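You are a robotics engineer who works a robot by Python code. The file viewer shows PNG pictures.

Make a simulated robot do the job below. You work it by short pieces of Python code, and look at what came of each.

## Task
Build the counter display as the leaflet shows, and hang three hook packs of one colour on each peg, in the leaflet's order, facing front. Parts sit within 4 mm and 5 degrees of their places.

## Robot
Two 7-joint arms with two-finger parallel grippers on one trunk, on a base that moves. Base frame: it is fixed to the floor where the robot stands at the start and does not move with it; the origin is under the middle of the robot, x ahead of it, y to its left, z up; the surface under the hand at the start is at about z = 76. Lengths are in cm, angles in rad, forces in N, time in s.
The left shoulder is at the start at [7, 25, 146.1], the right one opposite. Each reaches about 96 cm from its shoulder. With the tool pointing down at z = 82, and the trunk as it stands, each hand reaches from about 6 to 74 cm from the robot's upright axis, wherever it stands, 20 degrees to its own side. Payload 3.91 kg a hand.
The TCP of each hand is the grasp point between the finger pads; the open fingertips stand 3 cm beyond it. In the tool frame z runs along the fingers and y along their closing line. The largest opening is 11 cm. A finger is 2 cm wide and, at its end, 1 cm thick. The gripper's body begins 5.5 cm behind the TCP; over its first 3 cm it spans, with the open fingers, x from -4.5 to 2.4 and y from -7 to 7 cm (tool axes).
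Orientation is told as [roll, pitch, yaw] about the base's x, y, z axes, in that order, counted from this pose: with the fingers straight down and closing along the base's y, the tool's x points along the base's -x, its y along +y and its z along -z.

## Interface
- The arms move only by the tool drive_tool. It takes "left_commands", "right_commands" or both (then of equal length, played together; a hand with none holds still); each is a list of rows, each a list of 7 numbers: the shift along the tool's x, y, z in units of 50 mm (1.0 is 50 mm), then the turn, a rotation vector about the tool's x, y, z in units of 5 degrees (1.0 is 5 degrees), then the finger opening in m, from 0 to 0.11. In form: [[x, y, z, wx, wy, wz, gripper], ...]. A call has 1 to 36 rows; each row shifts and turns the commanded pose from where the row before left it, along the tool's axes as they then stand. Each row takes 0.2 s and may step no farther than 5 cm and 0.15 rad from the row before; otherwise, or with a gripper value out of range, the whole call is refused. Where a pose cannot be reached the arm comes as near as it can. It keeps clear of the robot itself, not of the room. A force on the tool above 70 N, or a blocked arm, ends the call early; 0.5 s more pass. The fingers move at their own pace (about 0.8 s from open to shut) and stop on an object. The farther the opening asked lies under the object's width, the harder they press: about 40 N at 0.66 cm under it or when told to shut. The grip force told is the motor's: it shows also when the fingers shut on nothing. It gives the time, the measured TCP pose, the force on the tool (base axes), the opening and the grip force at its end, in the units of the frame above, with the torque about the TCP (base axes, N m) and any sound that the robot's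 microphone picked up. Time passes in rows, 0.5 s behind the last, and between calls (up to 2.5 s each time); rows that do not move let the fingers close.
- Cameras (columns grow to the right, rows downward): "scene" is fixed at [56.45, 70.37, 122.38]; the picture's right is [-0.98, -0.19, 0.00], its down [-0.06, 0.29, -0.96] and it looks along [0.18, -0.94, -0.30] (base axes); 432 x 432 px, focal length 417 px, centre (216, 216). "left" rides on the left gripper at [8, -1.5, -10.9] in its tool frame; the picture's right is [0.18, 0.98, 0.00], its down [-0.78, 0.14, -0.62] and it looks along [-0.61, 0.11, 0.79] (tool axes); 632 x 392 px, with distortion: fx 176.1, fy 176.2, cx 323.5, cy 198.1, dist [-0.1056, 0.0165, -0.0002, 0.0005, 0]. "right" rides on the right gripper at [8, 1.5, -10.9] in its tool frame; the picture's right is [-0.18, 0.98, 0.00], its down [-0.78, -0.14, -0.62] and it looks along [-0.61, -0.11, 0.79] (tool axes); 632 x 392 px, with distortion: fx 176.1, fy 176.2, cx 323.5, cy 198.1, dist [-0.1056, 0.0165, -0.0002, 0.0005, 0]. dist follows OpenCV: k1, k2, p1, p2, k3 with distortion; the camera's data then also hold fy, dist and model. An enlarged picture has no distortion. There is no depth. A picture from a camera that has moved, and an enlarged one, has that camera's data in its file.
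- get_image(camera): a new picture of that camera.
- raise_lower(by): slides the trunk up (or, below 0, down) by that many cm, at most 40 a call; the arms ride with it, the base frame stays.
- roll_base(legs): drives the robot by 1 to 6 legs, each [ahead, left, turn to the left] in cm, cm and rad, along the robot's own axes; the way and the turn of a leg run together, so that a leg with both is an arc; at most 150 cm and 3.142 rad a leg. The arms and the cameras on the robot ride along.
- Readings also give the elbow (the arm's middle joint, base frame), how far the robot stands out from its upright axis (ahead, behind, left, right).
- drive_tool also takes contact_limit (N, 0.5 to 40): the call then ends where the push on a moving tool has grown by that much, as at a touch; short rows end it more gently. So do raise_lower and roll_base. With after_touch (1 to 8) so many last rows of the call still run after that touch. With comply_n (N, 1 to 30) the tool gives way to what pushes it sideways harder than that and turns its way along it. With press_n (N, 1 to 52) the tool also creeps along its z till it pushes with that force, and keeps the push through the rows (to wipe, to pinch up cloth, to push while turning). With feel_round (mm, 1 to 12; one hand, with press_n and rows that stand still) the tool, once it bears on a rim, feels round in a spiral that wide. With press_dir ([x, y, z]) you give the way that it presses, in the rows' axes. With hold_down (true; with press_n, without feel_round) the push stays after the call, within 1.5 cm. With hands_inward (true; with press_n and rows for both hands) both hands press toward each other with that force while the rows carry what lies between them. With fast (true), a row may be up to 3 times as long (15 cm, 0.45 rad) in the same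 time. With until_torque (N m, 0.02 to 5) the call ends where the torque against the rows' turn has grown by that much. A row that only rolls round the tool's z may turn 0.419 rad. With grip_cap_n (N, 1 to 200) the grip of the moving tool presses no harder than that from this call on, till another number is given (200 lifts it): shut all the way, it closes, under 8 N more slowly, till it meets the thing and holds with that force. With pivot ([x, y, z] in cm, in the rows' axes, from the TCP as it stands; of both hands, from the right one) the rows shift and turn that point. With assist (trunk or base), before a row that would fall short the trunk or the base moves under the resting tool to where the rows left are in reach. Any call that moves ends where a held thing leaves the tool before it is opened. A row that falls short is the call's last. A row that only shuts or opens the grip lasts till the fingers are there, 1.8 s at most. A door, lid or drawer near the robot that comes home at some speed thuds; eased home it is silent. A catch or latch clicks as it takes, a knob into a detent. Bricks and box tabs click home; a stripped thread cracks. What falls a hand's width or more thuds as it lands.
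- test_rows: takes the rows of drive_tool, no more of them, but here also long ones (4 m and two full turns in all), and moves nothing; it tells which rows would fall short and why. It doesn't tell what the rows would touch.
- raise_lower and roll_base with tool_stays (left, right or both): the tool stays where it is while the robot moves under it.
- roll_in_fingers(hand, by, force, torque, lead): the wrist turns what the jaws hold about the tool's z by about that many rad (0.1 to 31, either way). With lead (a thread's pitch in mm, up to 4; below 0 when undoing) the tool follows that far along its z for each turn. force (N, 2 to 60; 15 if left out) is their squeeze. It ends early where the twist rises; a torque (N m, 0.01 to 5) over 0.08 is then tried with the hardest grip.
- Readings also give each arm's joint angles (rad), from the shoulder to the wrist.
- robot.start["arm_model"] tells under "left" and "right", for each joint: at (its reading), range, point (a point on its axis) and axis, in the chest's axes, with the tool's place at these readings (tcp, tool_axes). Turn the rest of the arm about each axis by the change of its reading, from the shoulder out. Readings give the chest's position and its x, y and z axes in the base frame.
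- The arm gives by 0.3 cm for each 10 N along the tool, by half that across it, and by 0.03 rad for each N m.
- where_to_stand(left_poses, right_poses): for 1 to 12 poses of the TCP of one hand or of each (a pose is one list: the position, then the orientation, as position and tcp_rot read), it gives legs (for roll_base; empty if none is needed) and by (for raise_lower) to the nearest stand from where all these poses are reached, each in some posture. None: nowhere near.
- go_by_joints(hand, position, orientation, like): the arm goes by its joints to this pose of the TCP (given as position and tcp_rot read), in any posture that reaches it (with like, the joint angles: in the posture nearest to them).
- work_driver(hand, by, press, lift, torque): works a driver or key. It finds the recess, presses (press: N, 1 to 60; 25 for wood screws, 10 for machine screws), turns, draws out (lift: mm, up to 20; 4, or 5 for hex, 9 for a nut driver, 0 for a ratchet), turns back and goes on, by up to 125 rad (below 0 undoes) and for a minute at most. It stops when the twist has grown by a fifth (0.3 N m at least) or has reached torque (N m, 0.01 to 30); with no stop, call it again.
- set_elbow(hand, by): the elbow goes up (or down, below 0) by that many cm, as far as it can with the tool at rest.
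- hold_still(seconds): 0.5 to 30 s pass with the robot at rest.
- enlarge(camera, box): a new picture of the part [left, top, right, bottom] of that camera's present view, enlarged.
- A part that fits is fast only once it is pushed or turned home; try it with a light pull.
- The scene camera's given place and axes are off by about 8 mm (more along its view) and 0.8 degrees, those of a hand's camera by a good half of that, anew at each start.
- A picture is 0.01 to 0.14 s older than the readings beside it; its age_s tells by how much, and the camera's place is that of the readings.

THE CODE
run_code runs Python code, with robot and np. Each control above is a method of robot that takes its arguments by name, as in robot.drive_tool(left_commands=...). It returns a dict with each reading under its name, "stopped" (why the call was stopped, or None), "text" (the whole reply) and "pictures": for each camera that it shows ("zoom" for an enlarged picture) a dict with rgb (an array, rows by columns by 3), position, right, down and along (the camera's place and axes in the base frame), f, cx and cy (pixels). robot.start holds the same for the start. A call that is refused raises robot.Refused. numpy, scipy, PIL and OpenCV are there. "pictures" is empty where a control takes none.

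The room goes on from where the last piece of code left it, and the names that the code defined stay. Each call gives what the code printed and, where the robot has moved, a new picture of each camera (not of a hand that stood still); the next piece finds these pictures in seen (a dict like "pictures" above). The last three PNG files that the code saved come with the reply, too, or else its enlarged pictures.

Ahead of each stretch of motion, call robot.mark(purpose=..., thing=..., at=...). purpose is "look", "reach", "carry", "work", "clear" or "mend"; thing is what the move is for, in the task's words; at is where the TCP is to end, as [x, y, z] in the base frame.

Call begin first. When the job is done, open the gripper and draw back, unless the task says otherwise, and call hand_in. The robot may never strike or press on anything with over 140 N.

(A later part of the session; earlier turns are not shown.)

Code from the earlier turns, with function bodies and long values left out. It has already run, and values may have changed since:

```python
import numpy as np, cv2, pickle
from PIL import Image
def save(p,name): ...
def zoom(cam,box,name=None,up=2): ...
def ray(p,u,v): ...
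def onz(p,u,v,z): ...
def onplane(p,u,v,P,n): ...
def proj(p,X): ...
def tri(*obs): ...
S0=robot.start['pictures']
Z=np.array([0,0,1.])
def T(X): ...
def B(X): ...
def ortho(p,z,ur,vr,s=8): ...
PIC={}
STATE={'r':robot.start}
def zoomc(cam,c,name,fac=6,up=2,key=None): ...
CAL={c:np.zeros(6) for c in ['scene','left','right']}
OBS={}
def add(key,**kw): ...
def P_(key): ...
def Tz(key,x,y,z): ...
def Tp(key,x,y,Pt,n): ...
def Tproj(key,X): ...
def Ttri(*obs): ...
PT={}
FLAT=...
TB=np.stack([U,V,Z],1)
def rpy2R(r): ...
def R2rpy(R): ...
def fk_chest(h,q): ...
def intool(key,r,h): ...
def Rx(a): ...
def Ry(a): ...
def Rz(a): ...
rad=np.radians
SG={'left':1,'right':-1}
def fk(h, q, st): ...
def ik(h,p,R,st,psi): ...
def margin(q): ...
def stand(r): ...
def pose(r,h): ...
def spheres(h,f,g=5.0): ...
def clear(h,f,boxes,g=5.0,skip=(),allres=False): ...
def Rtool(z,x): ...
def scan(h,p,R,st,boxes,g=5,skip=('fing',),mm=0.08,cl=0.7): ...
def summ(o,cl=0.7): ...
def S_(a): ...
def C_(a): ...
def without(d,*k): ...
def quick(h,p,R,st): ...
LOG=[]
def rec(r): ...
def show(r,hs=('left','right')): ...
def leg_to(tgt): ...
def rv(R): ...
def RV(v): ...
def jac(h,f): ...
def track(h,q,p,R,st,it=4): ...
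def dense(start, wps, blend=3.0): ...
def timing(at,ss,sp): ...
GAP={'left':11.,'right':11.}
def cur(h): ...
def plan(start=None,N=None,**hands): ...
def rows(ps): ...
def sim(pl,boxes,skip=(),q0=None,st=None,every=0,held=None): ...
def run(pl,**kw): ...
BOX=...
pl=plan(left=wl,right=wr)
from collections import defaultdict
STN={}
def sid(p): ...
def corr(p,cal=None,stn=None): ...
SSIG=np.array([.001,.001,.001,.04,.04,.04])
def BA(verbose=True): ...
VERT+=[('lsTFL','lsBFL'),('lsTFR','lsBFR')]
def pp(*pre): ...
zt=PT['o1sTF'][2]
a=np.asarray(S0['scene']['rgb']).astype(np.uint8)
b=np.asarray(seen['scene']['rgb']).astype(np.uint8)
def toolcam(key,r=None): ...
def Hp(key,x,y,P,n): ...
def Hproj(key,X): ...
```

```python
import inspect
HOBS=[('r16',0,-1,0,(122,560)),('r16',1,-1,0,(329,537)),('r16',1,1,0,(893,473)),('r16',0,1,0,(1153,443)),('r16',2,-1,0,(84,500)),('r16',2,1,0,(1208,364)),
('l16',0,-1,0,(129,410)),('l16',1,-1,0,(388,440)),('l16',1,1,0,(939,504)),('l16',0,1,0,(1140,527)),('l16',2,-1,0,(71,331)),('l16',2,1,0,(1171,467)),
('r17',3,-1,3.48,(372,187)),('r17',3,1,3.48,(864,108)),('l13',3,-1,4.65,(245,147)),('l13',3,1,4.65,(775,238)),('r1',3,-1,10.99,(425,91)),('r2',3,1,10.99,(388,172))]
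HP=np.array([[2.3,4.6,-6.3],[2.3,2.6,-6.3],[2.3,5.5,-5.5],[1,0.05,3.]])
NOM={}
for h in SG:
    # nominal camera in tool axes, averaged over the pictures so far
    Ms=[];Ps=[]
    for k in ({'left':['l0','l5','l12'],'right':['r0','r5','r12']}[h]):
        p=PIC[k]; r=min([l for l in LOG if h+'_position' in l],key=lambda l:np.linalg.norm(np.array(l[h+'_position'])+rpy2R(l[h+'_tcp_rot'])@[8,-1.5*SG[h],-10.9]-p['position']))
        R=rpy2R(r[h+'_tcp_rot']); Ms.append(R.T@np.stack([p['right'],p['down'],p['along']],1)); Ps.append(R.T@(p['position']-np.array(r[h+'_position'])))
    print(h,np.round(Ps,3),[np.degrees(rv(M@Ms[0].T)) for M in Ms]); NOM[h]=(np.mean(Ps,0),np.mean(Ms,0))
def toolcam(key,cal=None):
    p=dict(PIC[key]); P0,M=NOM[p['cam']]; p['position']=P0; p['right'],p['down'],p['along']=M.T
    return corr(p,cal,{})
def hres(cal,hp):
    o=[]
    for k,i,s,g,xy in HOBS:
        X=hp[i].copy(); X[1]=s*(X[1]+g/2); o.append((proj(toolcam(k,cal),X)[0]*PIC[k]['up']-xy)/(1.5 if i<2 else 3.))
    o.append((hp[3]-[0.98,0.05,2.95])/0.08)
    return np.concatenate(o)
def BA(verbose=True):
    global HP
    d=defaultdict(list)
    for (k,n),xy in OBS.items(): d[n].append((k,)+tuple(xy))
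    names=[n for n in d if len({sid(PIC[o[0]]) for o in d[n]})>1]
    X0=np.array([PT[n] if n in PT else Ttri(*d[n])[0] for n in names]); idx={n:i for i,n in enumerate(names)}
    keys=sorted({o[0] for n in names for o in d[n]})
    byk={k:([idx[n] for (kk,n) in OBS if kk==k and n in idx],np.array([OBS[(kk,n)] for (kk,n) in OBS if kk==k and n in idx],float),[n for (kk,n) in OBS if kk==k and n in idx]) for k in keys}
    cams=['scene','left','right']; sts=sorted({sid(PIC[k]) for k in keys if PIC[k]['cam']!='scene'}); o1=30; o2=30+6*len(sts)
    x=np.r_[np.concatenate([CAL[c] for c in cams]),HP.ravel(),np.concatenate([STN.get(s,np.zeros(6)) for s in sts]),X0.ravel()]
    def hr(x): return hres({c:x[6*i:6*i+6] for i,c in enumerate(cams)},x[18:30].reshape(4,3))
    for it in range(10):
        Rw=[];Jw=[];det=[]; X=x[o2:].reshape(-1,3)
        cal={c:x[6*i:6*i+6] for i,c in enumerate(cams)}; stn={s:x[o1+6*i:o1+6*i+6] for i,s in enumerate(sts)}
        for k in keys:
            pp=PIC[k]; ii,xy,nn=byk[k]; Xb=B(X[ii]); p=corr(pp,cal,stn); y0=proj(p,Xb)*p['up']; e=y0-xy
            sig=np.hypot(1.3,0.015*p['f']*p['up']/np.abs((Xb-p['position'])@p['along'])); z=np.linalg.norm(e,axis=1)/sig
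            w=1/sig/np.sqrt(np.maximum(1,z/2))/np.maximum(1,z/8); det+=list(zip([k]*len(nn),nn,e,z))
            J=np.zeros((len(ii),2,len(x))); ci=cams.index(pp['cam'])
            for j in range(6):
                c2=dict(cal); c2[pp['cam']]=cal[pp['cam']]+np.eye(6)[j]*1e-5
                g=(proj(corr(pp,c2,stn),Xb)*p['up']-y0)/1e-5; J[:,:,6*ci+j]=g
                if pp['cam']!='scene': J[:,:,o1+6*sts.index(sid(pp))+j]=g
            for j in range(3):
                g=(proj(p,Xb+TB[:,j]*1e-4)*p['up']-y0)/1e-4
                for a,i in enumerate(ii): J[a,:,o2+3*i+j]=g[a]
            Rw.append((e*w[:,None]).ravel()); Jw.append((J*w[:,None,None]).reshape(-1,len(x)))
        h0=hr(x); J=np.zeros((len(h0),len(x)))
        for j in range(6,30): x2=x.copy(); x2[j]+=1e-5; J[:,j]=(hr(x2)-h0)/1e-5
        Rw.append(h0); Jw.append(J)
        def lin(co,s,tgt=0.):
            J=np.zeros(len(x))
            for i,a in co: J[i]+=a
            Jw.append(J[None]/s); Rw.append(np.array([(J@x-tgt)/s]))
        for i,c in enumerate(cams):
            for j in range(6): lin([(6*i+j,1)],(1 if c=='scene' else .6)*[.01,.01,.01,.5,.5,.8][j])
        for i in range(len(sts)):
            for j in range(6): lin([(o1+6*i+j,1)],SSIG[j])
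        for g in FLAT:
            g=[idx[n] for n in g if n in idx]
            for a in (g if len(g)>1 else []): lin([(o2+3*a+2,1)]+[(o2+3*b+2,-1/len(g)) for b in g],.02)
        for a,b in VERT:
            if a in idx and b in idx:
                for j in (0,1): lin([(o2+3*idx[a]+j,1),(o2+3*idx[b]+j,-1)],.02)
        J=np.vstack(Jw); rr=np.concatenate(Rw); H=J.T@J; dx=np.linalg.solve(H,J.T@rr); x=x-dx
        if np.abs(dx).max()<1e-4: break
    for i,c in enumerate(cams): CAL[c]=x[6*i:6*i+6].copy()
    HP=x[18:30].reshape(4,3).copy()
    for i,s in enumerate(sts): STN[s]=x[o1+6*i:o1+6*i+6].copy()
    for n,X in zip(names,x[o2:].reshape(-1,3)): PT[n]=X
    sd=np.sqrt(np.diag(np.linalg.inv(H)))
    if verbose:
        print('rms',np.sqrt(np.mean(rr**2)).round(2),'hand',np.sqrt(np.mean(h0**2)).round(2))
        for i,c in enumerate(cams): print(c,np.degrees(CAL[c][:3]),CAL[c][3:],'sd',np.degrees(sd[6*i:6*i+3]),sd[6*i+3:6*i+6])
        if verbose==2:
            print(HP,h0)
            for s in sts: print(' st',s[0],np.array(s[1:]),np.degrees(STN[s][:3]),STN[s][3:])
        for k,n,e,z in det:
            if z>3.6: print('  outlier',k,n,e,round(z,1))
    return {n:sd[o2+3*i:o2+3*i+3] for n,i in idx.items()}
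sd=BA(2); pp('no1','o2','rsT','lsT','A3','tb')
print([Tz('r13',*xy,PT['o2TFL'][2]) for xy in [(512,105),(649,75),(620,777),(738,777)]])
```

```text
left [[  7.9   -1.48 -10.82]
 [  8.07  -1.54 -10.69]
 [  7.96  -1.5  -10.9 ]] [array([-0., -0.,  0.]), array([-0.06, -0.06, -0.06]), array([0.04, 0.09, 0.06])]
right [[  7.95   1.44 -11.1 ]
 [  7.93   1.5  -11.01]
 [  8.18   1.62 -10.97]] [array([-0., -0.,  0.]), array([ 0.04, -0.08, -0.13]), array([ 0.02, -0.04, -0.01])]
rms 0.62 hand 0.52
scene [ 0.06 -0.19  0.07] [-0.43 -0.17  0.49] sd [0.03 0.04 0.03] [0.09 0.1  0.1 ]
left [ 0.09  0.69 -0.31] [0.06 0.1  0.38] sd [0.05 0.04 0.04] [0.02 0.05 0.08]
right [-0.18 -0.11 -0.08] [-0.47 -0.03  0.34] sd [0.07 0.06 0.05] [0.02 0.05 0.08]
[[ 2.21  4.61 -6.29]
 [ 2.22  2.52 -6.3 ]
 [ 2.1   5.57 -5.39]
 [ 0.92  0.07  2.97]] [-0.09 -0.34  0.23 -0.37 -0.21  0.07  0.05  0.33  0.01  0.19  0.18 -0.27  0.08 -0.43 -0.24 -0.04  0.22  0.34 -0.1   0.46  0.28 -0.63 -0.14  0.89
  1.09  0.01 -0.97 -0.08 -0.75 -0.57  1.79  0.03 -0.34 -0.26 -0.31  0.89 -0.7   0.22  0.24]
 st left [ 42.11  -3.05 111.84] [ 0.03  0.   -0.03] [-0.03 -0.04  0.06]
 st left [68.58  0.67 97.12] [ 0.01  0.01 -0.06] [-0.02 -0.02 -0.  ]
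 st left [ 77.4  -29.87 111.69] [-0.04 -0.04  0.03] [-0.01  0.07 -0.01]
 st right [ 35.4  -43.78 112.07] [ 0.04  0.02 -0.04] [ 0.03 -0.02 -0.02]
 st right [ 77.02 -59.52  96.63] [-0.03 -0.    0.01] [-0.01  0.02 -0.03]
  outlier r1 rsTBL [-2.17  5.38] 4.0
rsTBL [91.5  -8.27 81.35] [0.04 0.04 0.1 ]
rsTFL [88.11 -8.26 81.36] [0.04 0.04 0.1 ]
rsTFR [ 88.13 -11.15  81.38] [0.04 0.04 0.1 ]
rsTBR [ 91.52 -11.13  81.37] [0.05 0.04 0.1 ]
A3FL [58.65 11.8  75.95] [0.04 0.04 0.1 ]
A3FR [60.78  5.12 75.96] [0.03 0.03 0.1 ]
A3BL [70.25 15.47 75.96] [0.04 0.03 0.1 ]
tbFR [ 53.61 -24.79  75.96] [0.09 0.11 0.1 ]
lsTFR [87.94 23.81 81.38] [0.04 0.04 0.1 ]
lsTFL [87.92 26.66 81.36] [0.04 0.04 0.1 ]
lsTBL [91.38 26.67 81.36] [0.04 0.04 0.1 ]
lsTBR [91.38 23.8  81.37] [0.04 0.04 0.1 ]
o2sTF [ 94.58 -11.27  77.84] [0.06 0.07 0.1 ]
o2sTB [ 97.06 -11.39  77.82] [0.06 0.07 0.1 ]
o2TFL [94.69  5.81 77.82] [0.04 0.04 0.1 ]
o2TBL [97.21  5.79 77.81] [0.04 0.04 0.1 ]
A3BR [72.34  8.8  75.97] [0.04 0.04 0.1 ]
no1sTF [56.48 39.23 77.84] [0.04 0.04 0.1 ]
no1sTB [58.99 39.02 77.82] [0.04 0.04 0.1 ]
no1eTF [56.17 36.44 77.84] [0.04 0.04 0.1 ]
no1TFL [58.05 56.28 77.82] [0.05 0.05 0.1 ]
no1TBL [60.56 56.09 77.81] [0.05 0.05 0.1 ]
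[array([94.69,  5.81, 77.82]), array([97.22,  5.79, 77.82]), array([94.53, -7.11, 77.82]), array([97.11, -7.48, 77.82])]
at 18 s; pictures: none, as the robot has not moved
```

```python
CMD={'left':pl['left'][-1][:2],'right':pl['right'][-1][:2]}
def fuse(h,w=0.4):
    p,R=pose(STATE['r'],h); pc,Rc=CMD[h]
    if np.linalg.norm(p-pc)>0.45 or np.linalg.norm(rv(R@Rc.T))>0.02: w=1
    CMD[h]=(pc+w*(p-pc),RV(w*rv(R@Rc.T))@Rc)
def cur(h): return CMD[h]+(GAP[h],)
def run(pl,w=0.4,**kw):
    rw={h+'_commands':rows(ps) for h,ps in pl.items()}; n=len(next(iter(rw.values())))
    k=int(np.ceil(n/36)); m=int(np.ceil(n/k))
    for i in range(0,n,m):
        r=rec(robot.drive_tool(**{a:b[i:i+m] for a,b in rw.items()},**kw))
        if r['stopped']: break
    for h,ps in pl.items():
        GAP[h]=ps[-1][2]; p,R=pose(r,h); print(h,'off',p-ps[-1][0],np.degrees(rv(R@ps[-1][1].T)))
        CMD[h]=ps[-1][:2]; fuse(h,1 if r['stopped'] else w)
    show(r,tuple(pl))
    ex=[l for l in r['text'].split('\n') if not l.startswith(('t:','left_','right_','trunk','robot x','stands','chest','left joints','right joints'))]
    if ex: print(ex)
    return r
def hold(pl,n=1,**g):
    for h in pl:
        p,R,g0=pl[h][-1]; pl[h]=pl[h]+[(p,R,g.get(h,g0))]*n
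    return pl
for h in SG: fuse(h)
def postframe(bot,d):
    a=-np.array(d,float); a/=np.linalg.norm(a); w=np.cross(Z,a); return np.array(bot,float),np.stack([w,np.cross(a,w),a],1)
o2=postframe([95.95,5.8,76.9],[0.01,1,0]); o1=postframe([59.305,56.185,76.9],[1.57,17.06,0]); print(o2[1],o1[1])
def postgrasp(o,dist,al):
    a=o[1][:,2]; R=Rtool(-a*S_(al)-Z*C_(al),-a); p=o[0]+a*(dist+2.3*S_(al)); p[2]=76.2+3*C_(al)+S_(al); return p,R
g2=postgrasp(o2,10.7,22); g1=postgrasp(o1,11.7,25); print(g1,g2)
wl=[(g1[0]+[0,-0.5,2.8],g1[1],3.5,1,1.5),(g1[0],g1[1],3.5,0.3)]
wr=[(g2[0]+[0,0.2,2.2],g2[1],3.4,1,1),(g2[0],g2[1],3.4,0.3)]
pl=plan(left=wl,right=wr); q=sim(pl,BOX)
```

```text
[[ 1.   -0.   -0.01]
 [-0.01  0.   -1.  ]
 [ 0.    1.   -0.  ]] [[ 1.   -0.   -0.09]
 [-0.09  0.   -1.  ]
 [ 0.    1.   -0.  ]]
(array([58.14, 43.57, 79.34]), array([[ 0.08,  1.  ,  0.04],
       [ 0.9 , -0.09,  0.42],
       [ 0.42,  0.  , -0.91]])) (array([95.83, -5.76, 79.36]), array([[ 0.01,  1.  ,  0.  ],
       [ 0.93, -0.01,  0.37],
       [ 0.37,  0.  , -0.93]]))
left rows 7 margin 0.03 err 0.0 q [ 0.32  0.45 -1.68  1.87  0.36 -1.82  0.19] E [ 66.73  70.4  105.03] {'table': (0.3, 'fing', 7), 'B': (0.5, 'fing', 7)}
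right rows 7 margin 0.3 err 0.0 q [ 0.62 -0.06  0.51  0.75 -0.01 -1.51  0.99] E [ 65.16   4.54 108.52] {'table': (0.3, 'fing', 7), 'base': (0.4, 'fing', 7), 'tray': (1.0, 'fing', 7), 'sockR': (1.3, 'fing', 7), 'shelf': (1.6, 'wrist', 0)}
arm-arm 15.3
at 18 s; pictures: none, as the robot has not moved
```

```python
robot.mark(purpose='reach',thing='posts',at=list(B(g2[0])))
r=run(pl,contact_limit=12)
if not r['stopped']:
    r=run({h:[cur(h),cur(h)[:2]+(0.,)] for h in SG},w=0.2)
```

```text
left off [-0.02  0.03 -0.11] [-0.07  0.11 -0.17]
right off [0.01 0.15 0.15] [0.06 0.05 0.21]
t 22.1 stopped: None stand [ 39.62  34.83 -12.98 140.03]
left [58.13 43.6  79.23] z [0.038, 0.42, -0.907] x [0.087, 0.903, 0.421] gap 3.49 gf 0.0 F [0.64 0.48 0.3 ] Tq [-0.02 -0.02 -0.05] 
    q [0.312, 0.461, -1.677, 1.871, 0.346, -1.815, 0.183] E [ 66.29  70.59 105.12]
right [95.84 -5.61 79.51] z [0.002, 0.376, -0.927] x [0.006, 0.927, 0.376] gap 3.48 gf 0.0 F [-0.86  0.48 -0.4 ] Tq [ 0.03 -0.    0.01] 
    q [0.607, -0.066, 0.511, 0.784, -0.014, -1.524, 0.99] E [ 64.68   5.11 108.16]
left off [-0.    0.08 -0.04] [-0.14  0.18 -0.06]
right off [0.01 0.12 0.08] [-0.02  0.09 -0.37]
t 22.7 stopped: None stand [ 39.62  34.83 -12.98 140.03]
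left [58.13 43.66 79.26] z [0.036, 0.418, -0.908] x [0.087, 0.904, 0.42] gap 2.47 gf 39.7 F [-0.1  0.3  0.2] Tq [-0.02 -0.01  0.04] 
    q [0.312, 0.463, -1.677, 1.873, 0.347, -1.815, 0.183] E [ 66.25  70.73 105.14]
right [95.85 -5.59 79.5 ] z [0.004, 0.375, -0.927] x [0.015, 0.927, 0.375] gap 2.52 gf 40.1 F [0.18 1.26 0.9 ] Tq [ 0.04 -0.01  0.01] 
    q [0.606, -0.068, 0.513, 0.787, -0.014, -1.524, 0.995] E [ 64.46   5.09 108.06]
at 23 s; pictures: scene, right, left
```

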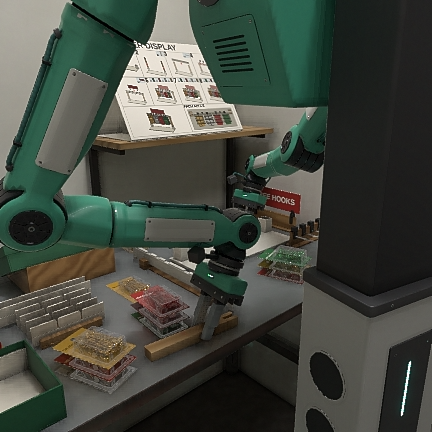

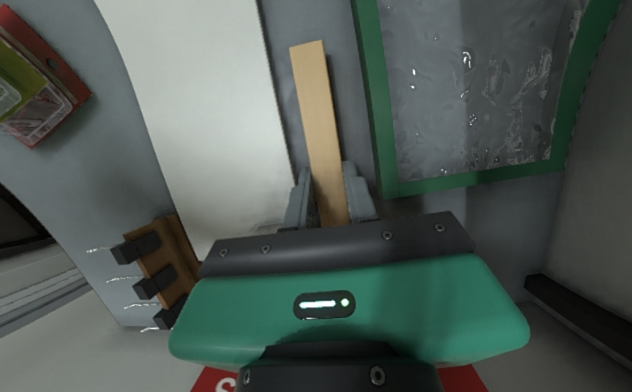

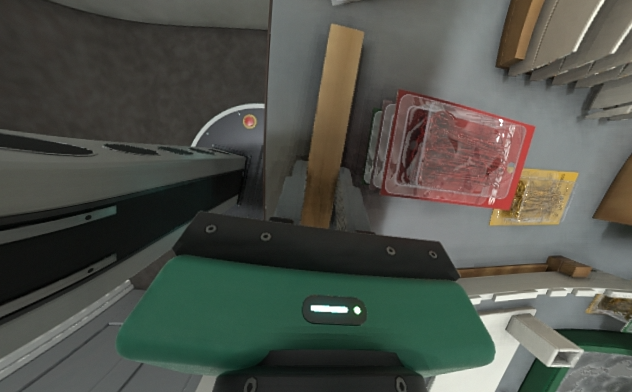

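```python
zoomc('left',(340,120),'a.png',fac=1.8,key='l17')
zoomc('right',(318,130),'b.png',fac=2,key='r18')
zoomc('left',(540,315),'c.png',fac=4,key='l18')
```

```text
at 23 s; pictures: a.png, b.png, c.png
```

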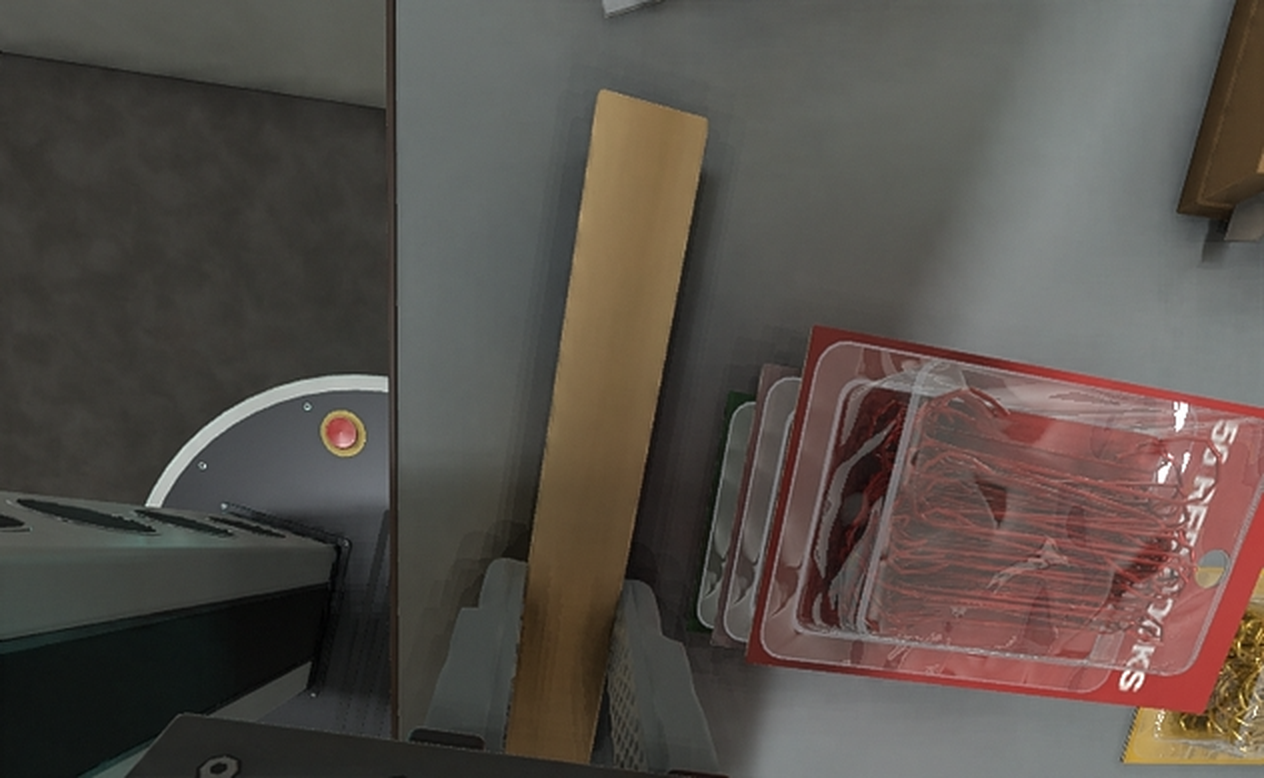

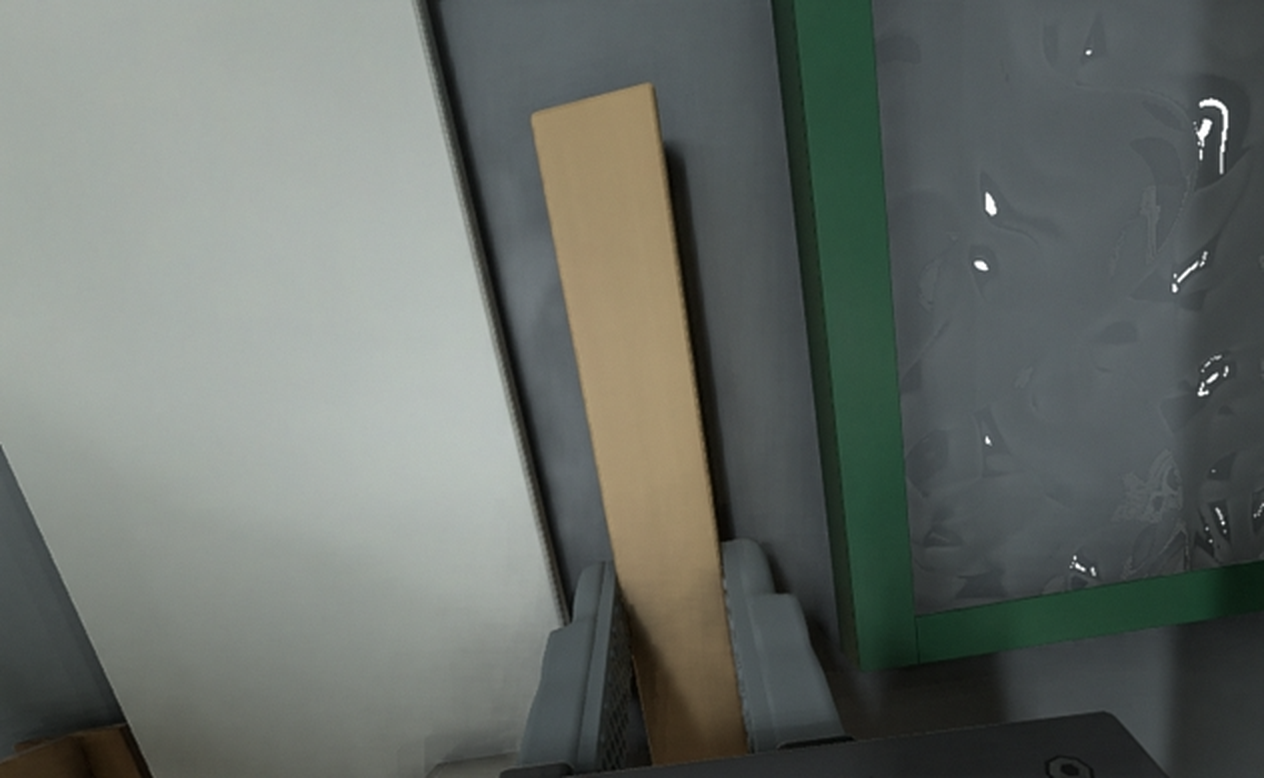

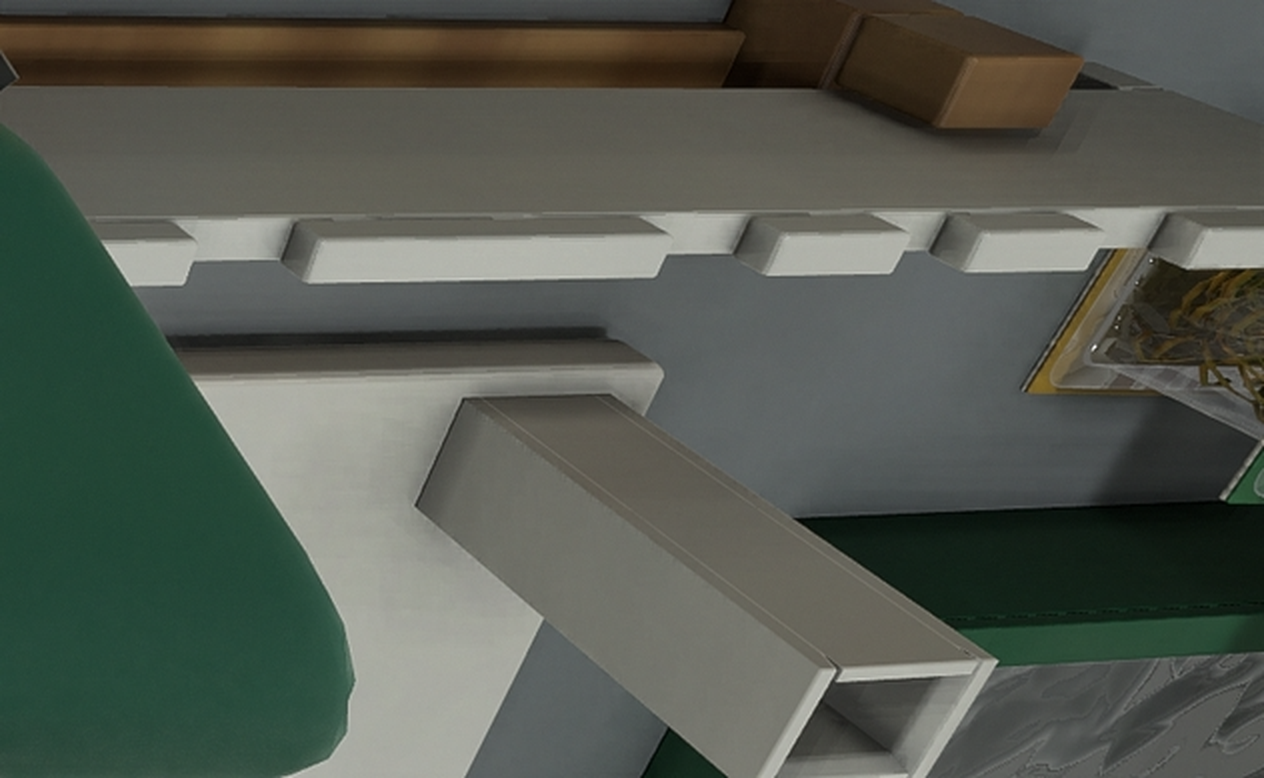

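```python
add('l18',lsTFL=(823,659),lsTBL=(998,660),lsBFL=(464,398),lsBFR=(415,505),D3FR=(1023,391),D2FR=(1221,497))
add('l17',B1FL=(812,325),B1FR=(746,660),B1BR=(1202,711),EFR=(1122,762)); add('l11',EFR=(717,294))
sd=BA()
def campose(key):
    # tool pose (table frame) that goes with a hand picture
    p=P_(key); t=toolcam(key); M=np.stack([p[a] for a in('right','down','along')],1); Mt=np.stack([t[a] for a in('right','down','along')],1)
    R=M@Mt.T; return T(p['position']-R@t['position']),TB.T@R
HELD={}
for h,k,pts in [('left','l17',[(599,89),(709,119),(507,748),(590,760)]),('right','r18',[(531,115),(653,82),(652,764),(747,752)])]:
    X=np.array([Tz(k,*xy,77.83) for xy in pts]); p,R=campose(k); print(h,X,p,CMD[h][0],np.degrees(rv(R@CMD[h][1].T)))
    bot=(X[0]+X[1])/2; m=(X[2]+X[3])/2; d=bot-m; bot[2]=76.9
    o=postframe(bot,d); HELD[h]=(R.T@(o[0]-p),R.T@o[1]); print(HELD[h])
def tool_for(h,po,Ro):
    t,Rr=HELD[h]; R=Ro@Rr.T; return np.array(po,float)-R@t,R
def heldpts(h,loc): t,Rr=HELD[h]; return t+np.array(loc)@Rr.T
postloc=[(x,y,z) for x in(-1.27,1.27) for y in(-.95,.95) for z in np.linspace(0,19.9,14)]
SR=np.mean([PT[n] for n in ['rsTBL','rsTFL','rsTFR','rsTBR']],0); SL=np.mean([PT[n] for n in ['lsTBL','lsTFL','lsTFR','lsTBR']],0)
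yaw=np.arctan2(-(SL-SR)[0],(SL-SR)[1]); RD=Rz(yaw); print(SR,SL,np.degrees(yaw),np.linalg.norm(SL-SR))
def W(h,po,Ro,g=0.,*a): return tool_for(h,po,Ro)+(g,)+a
def Rpost(phi): return RD@Rx(rad(90-phi))
wr=[W('right',[95.95,6.6,78.4],Rpost(2),0,0.5,1),W('right',[95.3,12,78.6],Rpost(10),0,1,3),W('right',[89.8,6,80.5],Rpost(35),0,1,4),W('right',[89.8,-5,84],Rpost(80),0,1,4),W('right',SR+[0,0,0.8],Rpost(90),0,0.7)]
wl=[W('left',[59,56,79.5],Rz(rad(-5))@Rpost(4),0,0.6,2),W('left',[60,52,86],Rpost(20),0,1,5),W('left',[82,31,86],Rpost(80),0,1,6),W('left',SL+[0,0,0.8],Rpost(90),0,0.7)]
pl=plan(left=wl,right=wr); q=sim(pl,BOX,every=5,held={h:heldpts(h,postloc) for h in SG})
```

```text
rms 0.63 hand 0.52
scene [ 0.05 -0.19  0.07] [-0.43 -0.17  0.53] sd [0.03 0.04 0.03] [0.08 0.1  0.09]
left [ 0.1   0.69 -0.3 ] [0.06 0.1  0.4 ] sd [0.05 0.04 0.04] [0.02 0.05 0.08]
right [-0.18 -0.12 -0.08] [-0.47 -0.03  0.35] sd [0.06 0.06 0.05] [0.02 0.05 0.08]
  outlier l18 lsTFL [-2.38  6.86] 4.6
  outlier r1 rsTBL [-2.15  5.34] 3.9
left [[58.07 56.29 77.83]
 [60.62 56.07 77.83]
 [56.79 40.68 77.83]
 [59.21 40.42 77.83]] [58.21 43.66 79.32] [58.14 43.59 79.29] [-0.04  0.11 -0.06]
(array([10.39, -0.04,  7.48]), array([[ 0.01,  0.42, -0.91],
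       [ 1.  , -0.  ,  0.01],
       [ 0.  , -0.91, -0.42]]))
right [[94.63  5.69 77.83]
 [97.14  5.68 77.83]
 [94.44 -8.78 77.83]
 [96.97 -8.81 77.83]] [95.75 -5.41 79.33] [95.84 -5.68 79.43] [ 0.08  0.05 -0.31]
(array([ 9.36, -0.02,  6.42]), array([[ 0.  ,  0.38, -0.93],
       [ 1.  , -0.  ,  0.  ],
       [-0.  , -0.93, -0.38]]))
[89.81 -9.7  81.36] [89.66 25.23 81.36] 0.2508519468046294 34.92852491764149
    0 [58.14 43.59 79.29] [ 0.32  0.46 -1.67  1.87  0.35 -1.82  0.18] [ 66.57  70.49 104.99]
    5 [59.52 41.74 89.67] [ 0.35  0.58 -1.58  2.23  0.39 -1.8   0.23] [ 68.22  74.64 107.57]
    10 [70.05 36.51 95.43] [ 0.44  0.78 -1.34  2.3   0.57 -1.21  0.05] [ 70.92  80.87 113.42]
    15 [81.94 31.18 98.1 ] [ 0.56  0.84 -1.28  2.02  1.1  -0.5  -0.41] [ 73.53  81.94 116.54]
    20 [89.59 27.64 94.73] [ 0.55  0.69 -1.21  1.68  1.83 -0.42 -1.19] [ 74.43  77.13 113.14]
left rows 20 margin 0.18 err 0.0 q [ 0.55  0.69 -1.21  1.68  1.83 -0.42 -1.19] E [ 74.43  77.13 113.14] {'held-table': (-0.1, '', 0), 'table': (0.3, 'fing', 0), 'held-sockL': (0.8, '', 20), 'held-B': (1.0, '', 9), 'held-railH': (2.0, '', 3), 'B': (2.1, 'fing', 0), 'held-C': (2.8, '', 1)}
    0 [95.84 -5.68 79.43] [ 0.62 -0.06  0.51  0.75 -0.01 -1.51  0.99] [ 65.15   4.62 108.5 ]
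    5 [94.76  0.88 83.5 ] [ 0.46 -0.23  0.36  1.15 -0.21 -1.6   1.12] [ 61.22  12.98 105.8 ]
    10 [89.83 -2.15 89.9 ] [ 0.26 -0.24  0.1   1.51 -0.59 -1.63  1.22] [ 54.68  15.16 102.98]
    15 [89.81 -4.05 94.22] [ 0.23 -0.17 -0.13  1.49 -1.01 -1.62  1.39] [ 53.05  13.21 102.13]
    20 [89.81 -7.28 93.25] [ 0.24 -0.08 -0.22  1.33 -1.21 -1.58  1.56] [ 52.72   9.96 101.8 ]
right rows 20 margin 0.15 err 0.0 q [ 0.24 -0.08 -0.22  1.33 -1.21 -1.58  1.56] E [ 52.72   9.96 101.8 ] {'held-table': (0.0, '', 0), 'table': (0.4, 'fing', 0), 'held-sockR': (0.8, '', 20), 'shelf': (1.0, 'wrist', 6), 'held-base': (1.2, '', 5), 'base': (2.1, 'fing', 0), 'sockR': (2.5, 'body', 0), 'tray': (2.5, 'fing', 0), 'held-tray': (2.6, '', 2), 'leaf': (2.8, 'wrist', 6), 'held-hdr': (2.9, '', 0)}
arm-arm 10.4
at 23 s; pictures: none, as the robot has not moved
```

```python
wr=[W('right',[95.9,6.8,78.3],Rpost(1),0,0.5,1),W('right',[95.0,13.5,78.5],Rpost(5),0,1,3),W('right',[89.5,10,79.3],Rpost(22),0,1,4),W('right',[89.8,-4,84.5],Rpost(78),0,1,4),W('right',SR+[0,0,0.8],Rpost(90),0,0.7)]
wl=[W('left',[59,56,79.5],Rz(rad(-5))@Rpost(4),0,0.6,2),W('left',[59.5,52,88],Rpost(20),0,1,5),W('left',[82,31,86.5],Rpost(80),0,1,6),W('left',SL+[0,0,0.8],Rpost(90),0,0.7)]
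pl=plan(left=wl,right=wr,N=26); q=sim(pl,BOX,held={h:heldpts(h,postloc) for h in SG})
print(robot.test_rows(left_commands=rows(pl['left']),right_commands=rows(pl['right']))['text'])
```

```text
left rows 26 margin 0.14 err 0.0 q [ 0.54  0.69 -1.18  1.68  1.81 -0.43 -1.18] E [ 74.04  77.06 112.78] {'held-table': (-0.1, '', 0), 'table': (0.3, 'fing', 0), 'held-sockL': (0.8, '', 26), 'held-B': (1.8, '', 6), 'B': (2.1, 'fing', 0), 'held-railH': (2.2, '', 4), 'held-C': (2.8, '', 2)}
right rows 26 margin 0.13 err 0.0 q [ 0.24 -0.09 -0.22  1.33 -1.22 -1.58  1.56] E [ 52.72  10.14 101.81] {'held-table': (0.0, '', 0), 'table': (0.4, 'fing', 0), 'held-sockR': (0.8, '', 26), 'held-base': (0.9, '', 7), 'base': (2.1, 'fing', 0), 'shelf': (2.4, 'wrist', 7), 'sockR': (2.5, 'body', 0), 'tray': (2.5, 'fing', 0), 'held-tray': (2.6, '', 0), 'held-hdr': (2.9, '', 0)}
arm-arm 10.4
every row is in reach
at 23 s; pictures: scene
```

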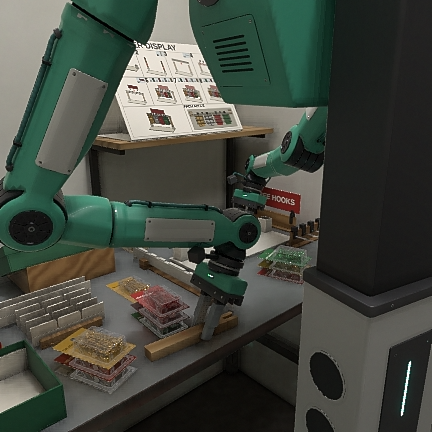

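```python
robot.mark(purpose='carry',thing='posts',at=list(B(pl['right'][-1][0])))
r=run(pl)
def zoomT(cam,X,name,fac=6,key=None,up=2):
    p=dict(robot.get_image(camera=cam)['pictures'][cam],cam=cam); c=proj(corr(p),B(X))[0]
    return zoomc(cam,c,name,fac,up,key)
zoomT('right',SR+[0,0,1.5],'a.png',4,'r19'); zoomT('left',SL+[0,0,1.5],'b.png',4,'l19')
zoomT('scene',(SL+SR)/2+[0,2,2],'c.png',3.4,'s12')
```

```text
left off [-0.07  0.17  0.28] [-0.04 -0.13  0.04]
right off [-0.1   0.07  0.1 ] [ 0.18  0.01 -0.11]
t 29.4 stopped: None stand [ 39.72  34.86 -12.98 140.07]
left [89.52 27.81 95.01] z [0.006, -0.907, -0.42] x [0.009, 0.42, -0.907] gap 2.47 gf 40.3 F [ 0.76 -0.18 -1.4 ] Tq [-0.02  0.01  0.  ] 
    q [0.557, 0.705, -1.216, 1.703, 1.81, -0.4, -1.168] E [ 74.37  77.46 113.65]
right [89.7  -7.21 93.35] z [0.002, -0.925, -0.379] x [0.002, 0.379, -0.925] gap 2.52 gf 39.8 F [-0.5  0.  -0.7] Tq [0.   0.01 0.04] 
    q [0.258, 0.002, -0.344, 1.347, -1.096, -1.677, 1.599] E [ 52.96   6.69 101.72]
at 29 s; pictures: scene, right, left, a.png, b.png, c.png
```

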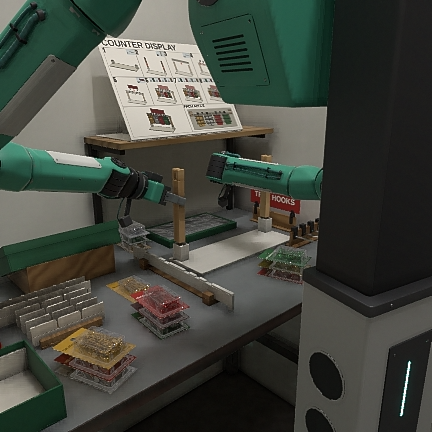

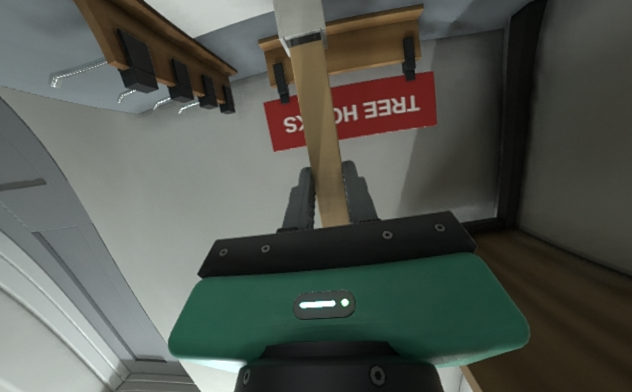

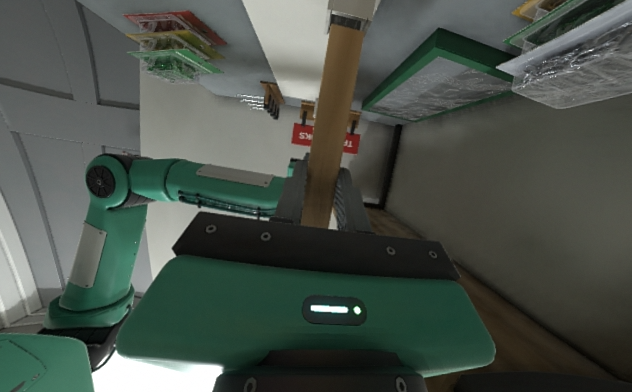

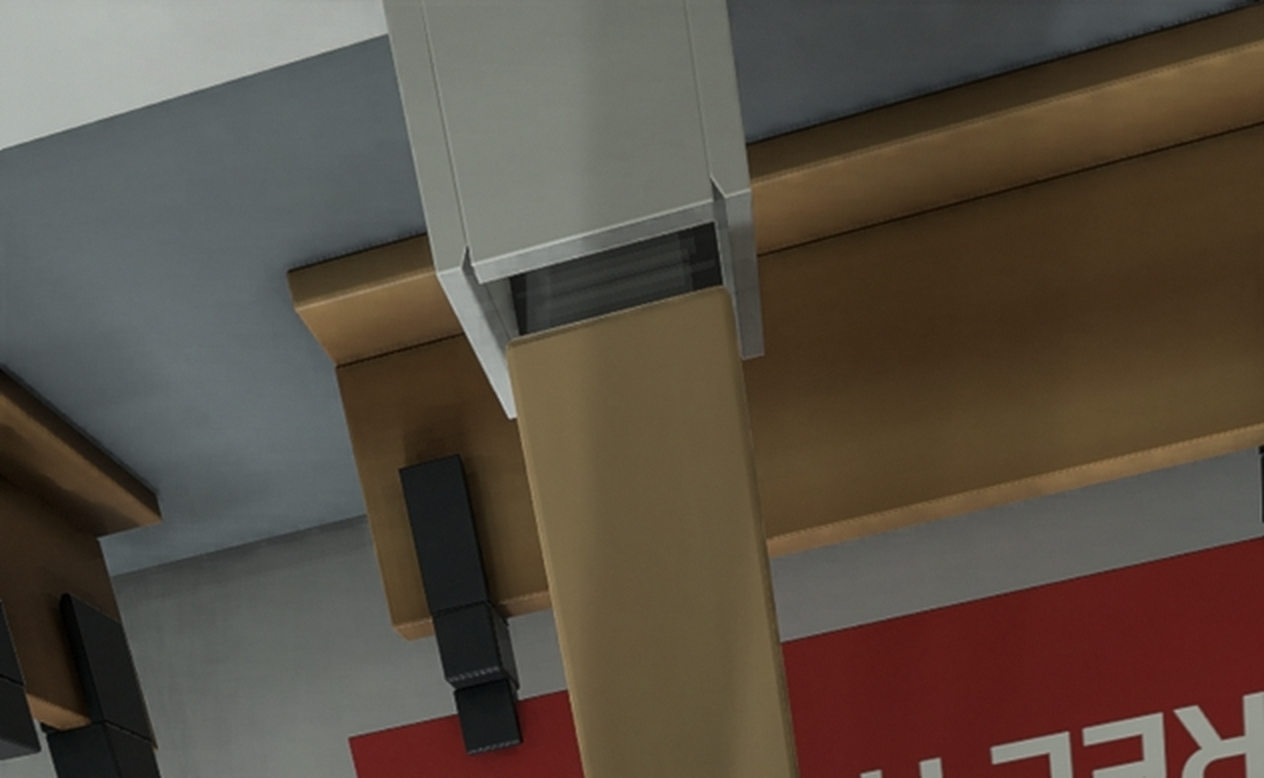

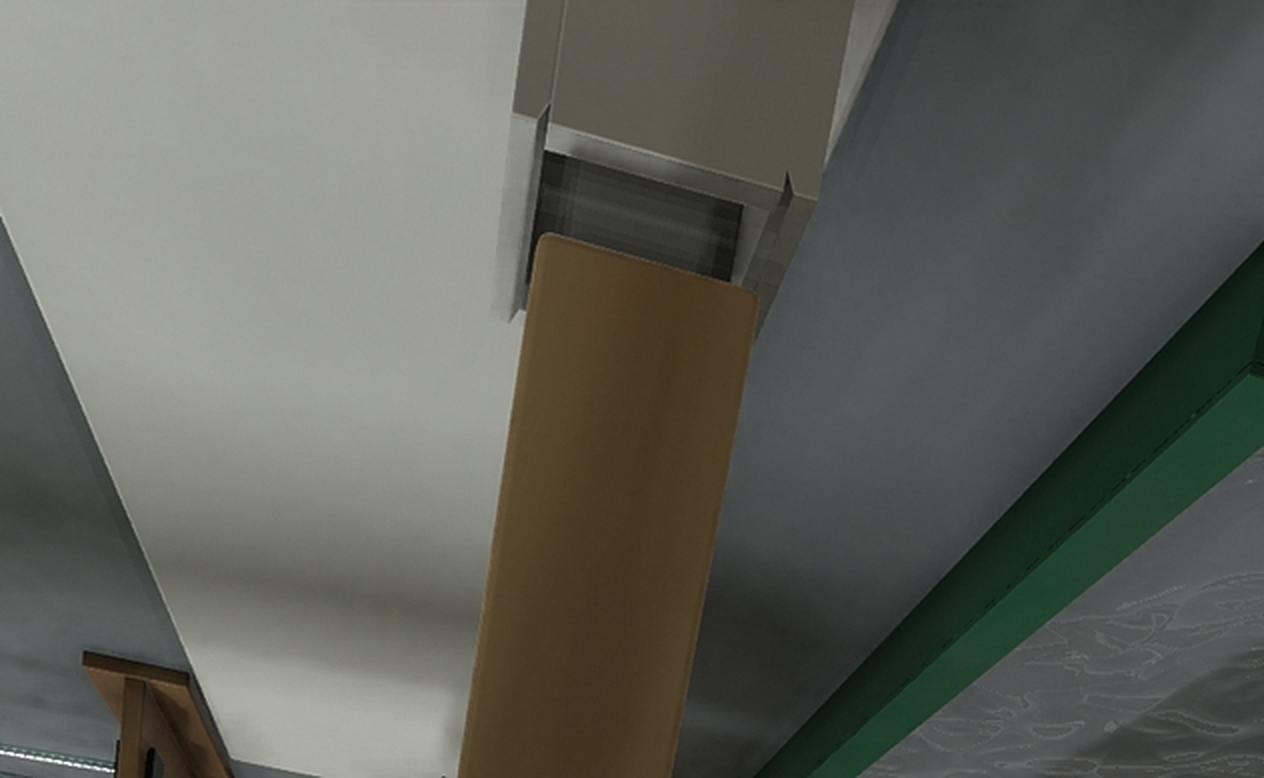

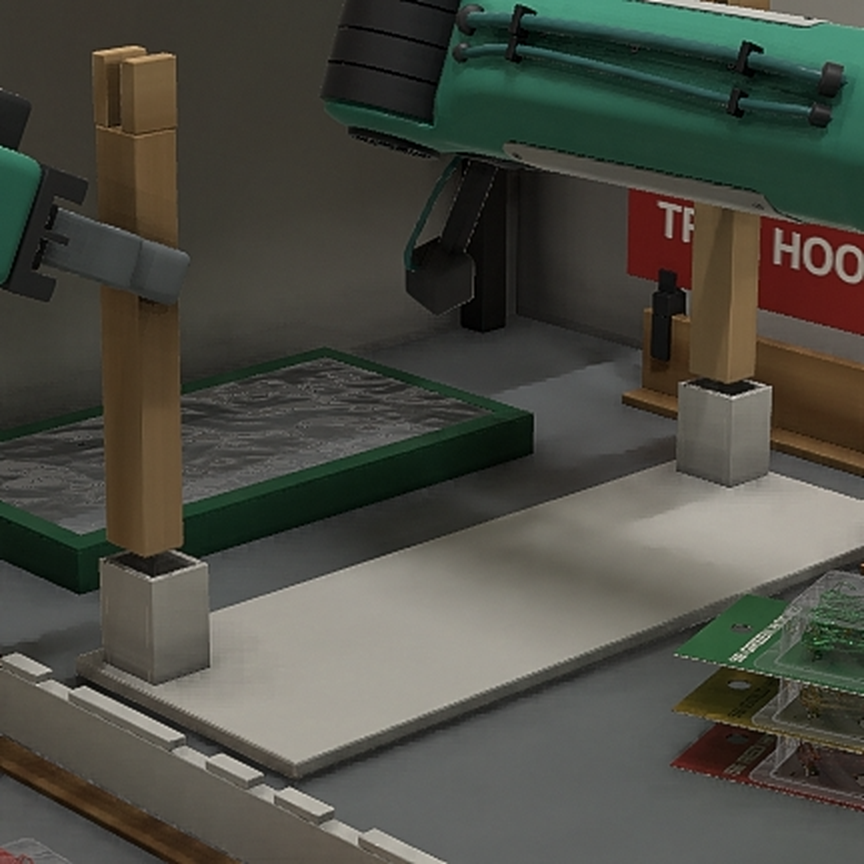

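```python
zoomT('scene',SL+[0,0,7],None,6,'s13'); zoomT('scene',SR+[0,0,2],None,6,'s14')
def crop(key,c,name,w=300,h=220,k=4):
    p=PIC[key]; im=np.asarray(p['rgb']).astype(np.uint8); up=p['up']
    x0,y0=int(c[0]-w/2),int(c[1]-h/2)
    M=np.array([[up*k,0,-x0*k+(up*k-1)/2],[0,up*k,-y0*k+(up*k-1)/2]],float)
    o=cv2.warpAffine(im,M,(w*k,h*k),flags=cv2.INTER_CUBIC)
    for x in range((x0//20+1)*20,x0+w,20): cv2.line(o,((x-x0)*k,0),((x-x0)*k,8),(255,255,0),1); cv2.putText(o,str(x),((x-x0)*k-12,22),0,0.4,(255,255,0),1)
    for y in range((y0//20+1)*20,y0+h,20): cv2.line(o,(0,(y-y0)*k),(8,(y-y0)*k),(255,255,0),1); cv2.putText(o,str(y),(10,(y-y0)*k+4),0,0.4,(255,255,0),1)
    if name: Image.fromarray(o).save(name)
    return o,x0,y0
for k,nm in [('s13','a.png'),('s14','b.png')]:
    Image.fromarray(np.asarray(PIC[k]['rgb']).astype(np.uint8)).resize((864,864),Image.LANCZOS).save(nm)
for k,h,ns in [('r19','right',['rsTFL','rsTBL','rsTFR','rsTBR']),('l19','left',['lsTFL','lsTBL','lsTFR'])]:
    print(k,[Tproj(k,PT[n])[0] for n in ns]); p,R=campose(k); print(p,CMD[h][0],pose(STATE['r'],h)[0])
    print(Hproj(k,heldpts(h,[(-1.27,.93,0),(1.27,.93,0)])))
```

```text
r19 [array([438.58, 228.73]), array([755.53, 141.54]), array([513.6, 386.9]), array([769.09, 321.36])]
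[89.79 -7.17 93.34] [89.76 -7.25 93.29] [89.7  -7.21 93.35]
[[503.63 343.71]
 [729.57 285.44]]
l19 [array([515.36,  88.38]), array([823.57, 180.77]), array([491.56, 302.52])]
[89.57 27.87 94.88] [89.57 27.71 94.84] [89.52 27.81 95.01]
[[539.82 231.59]
 [759.11 291.38]]
at 29 s; pictures: a.png, b.png
```

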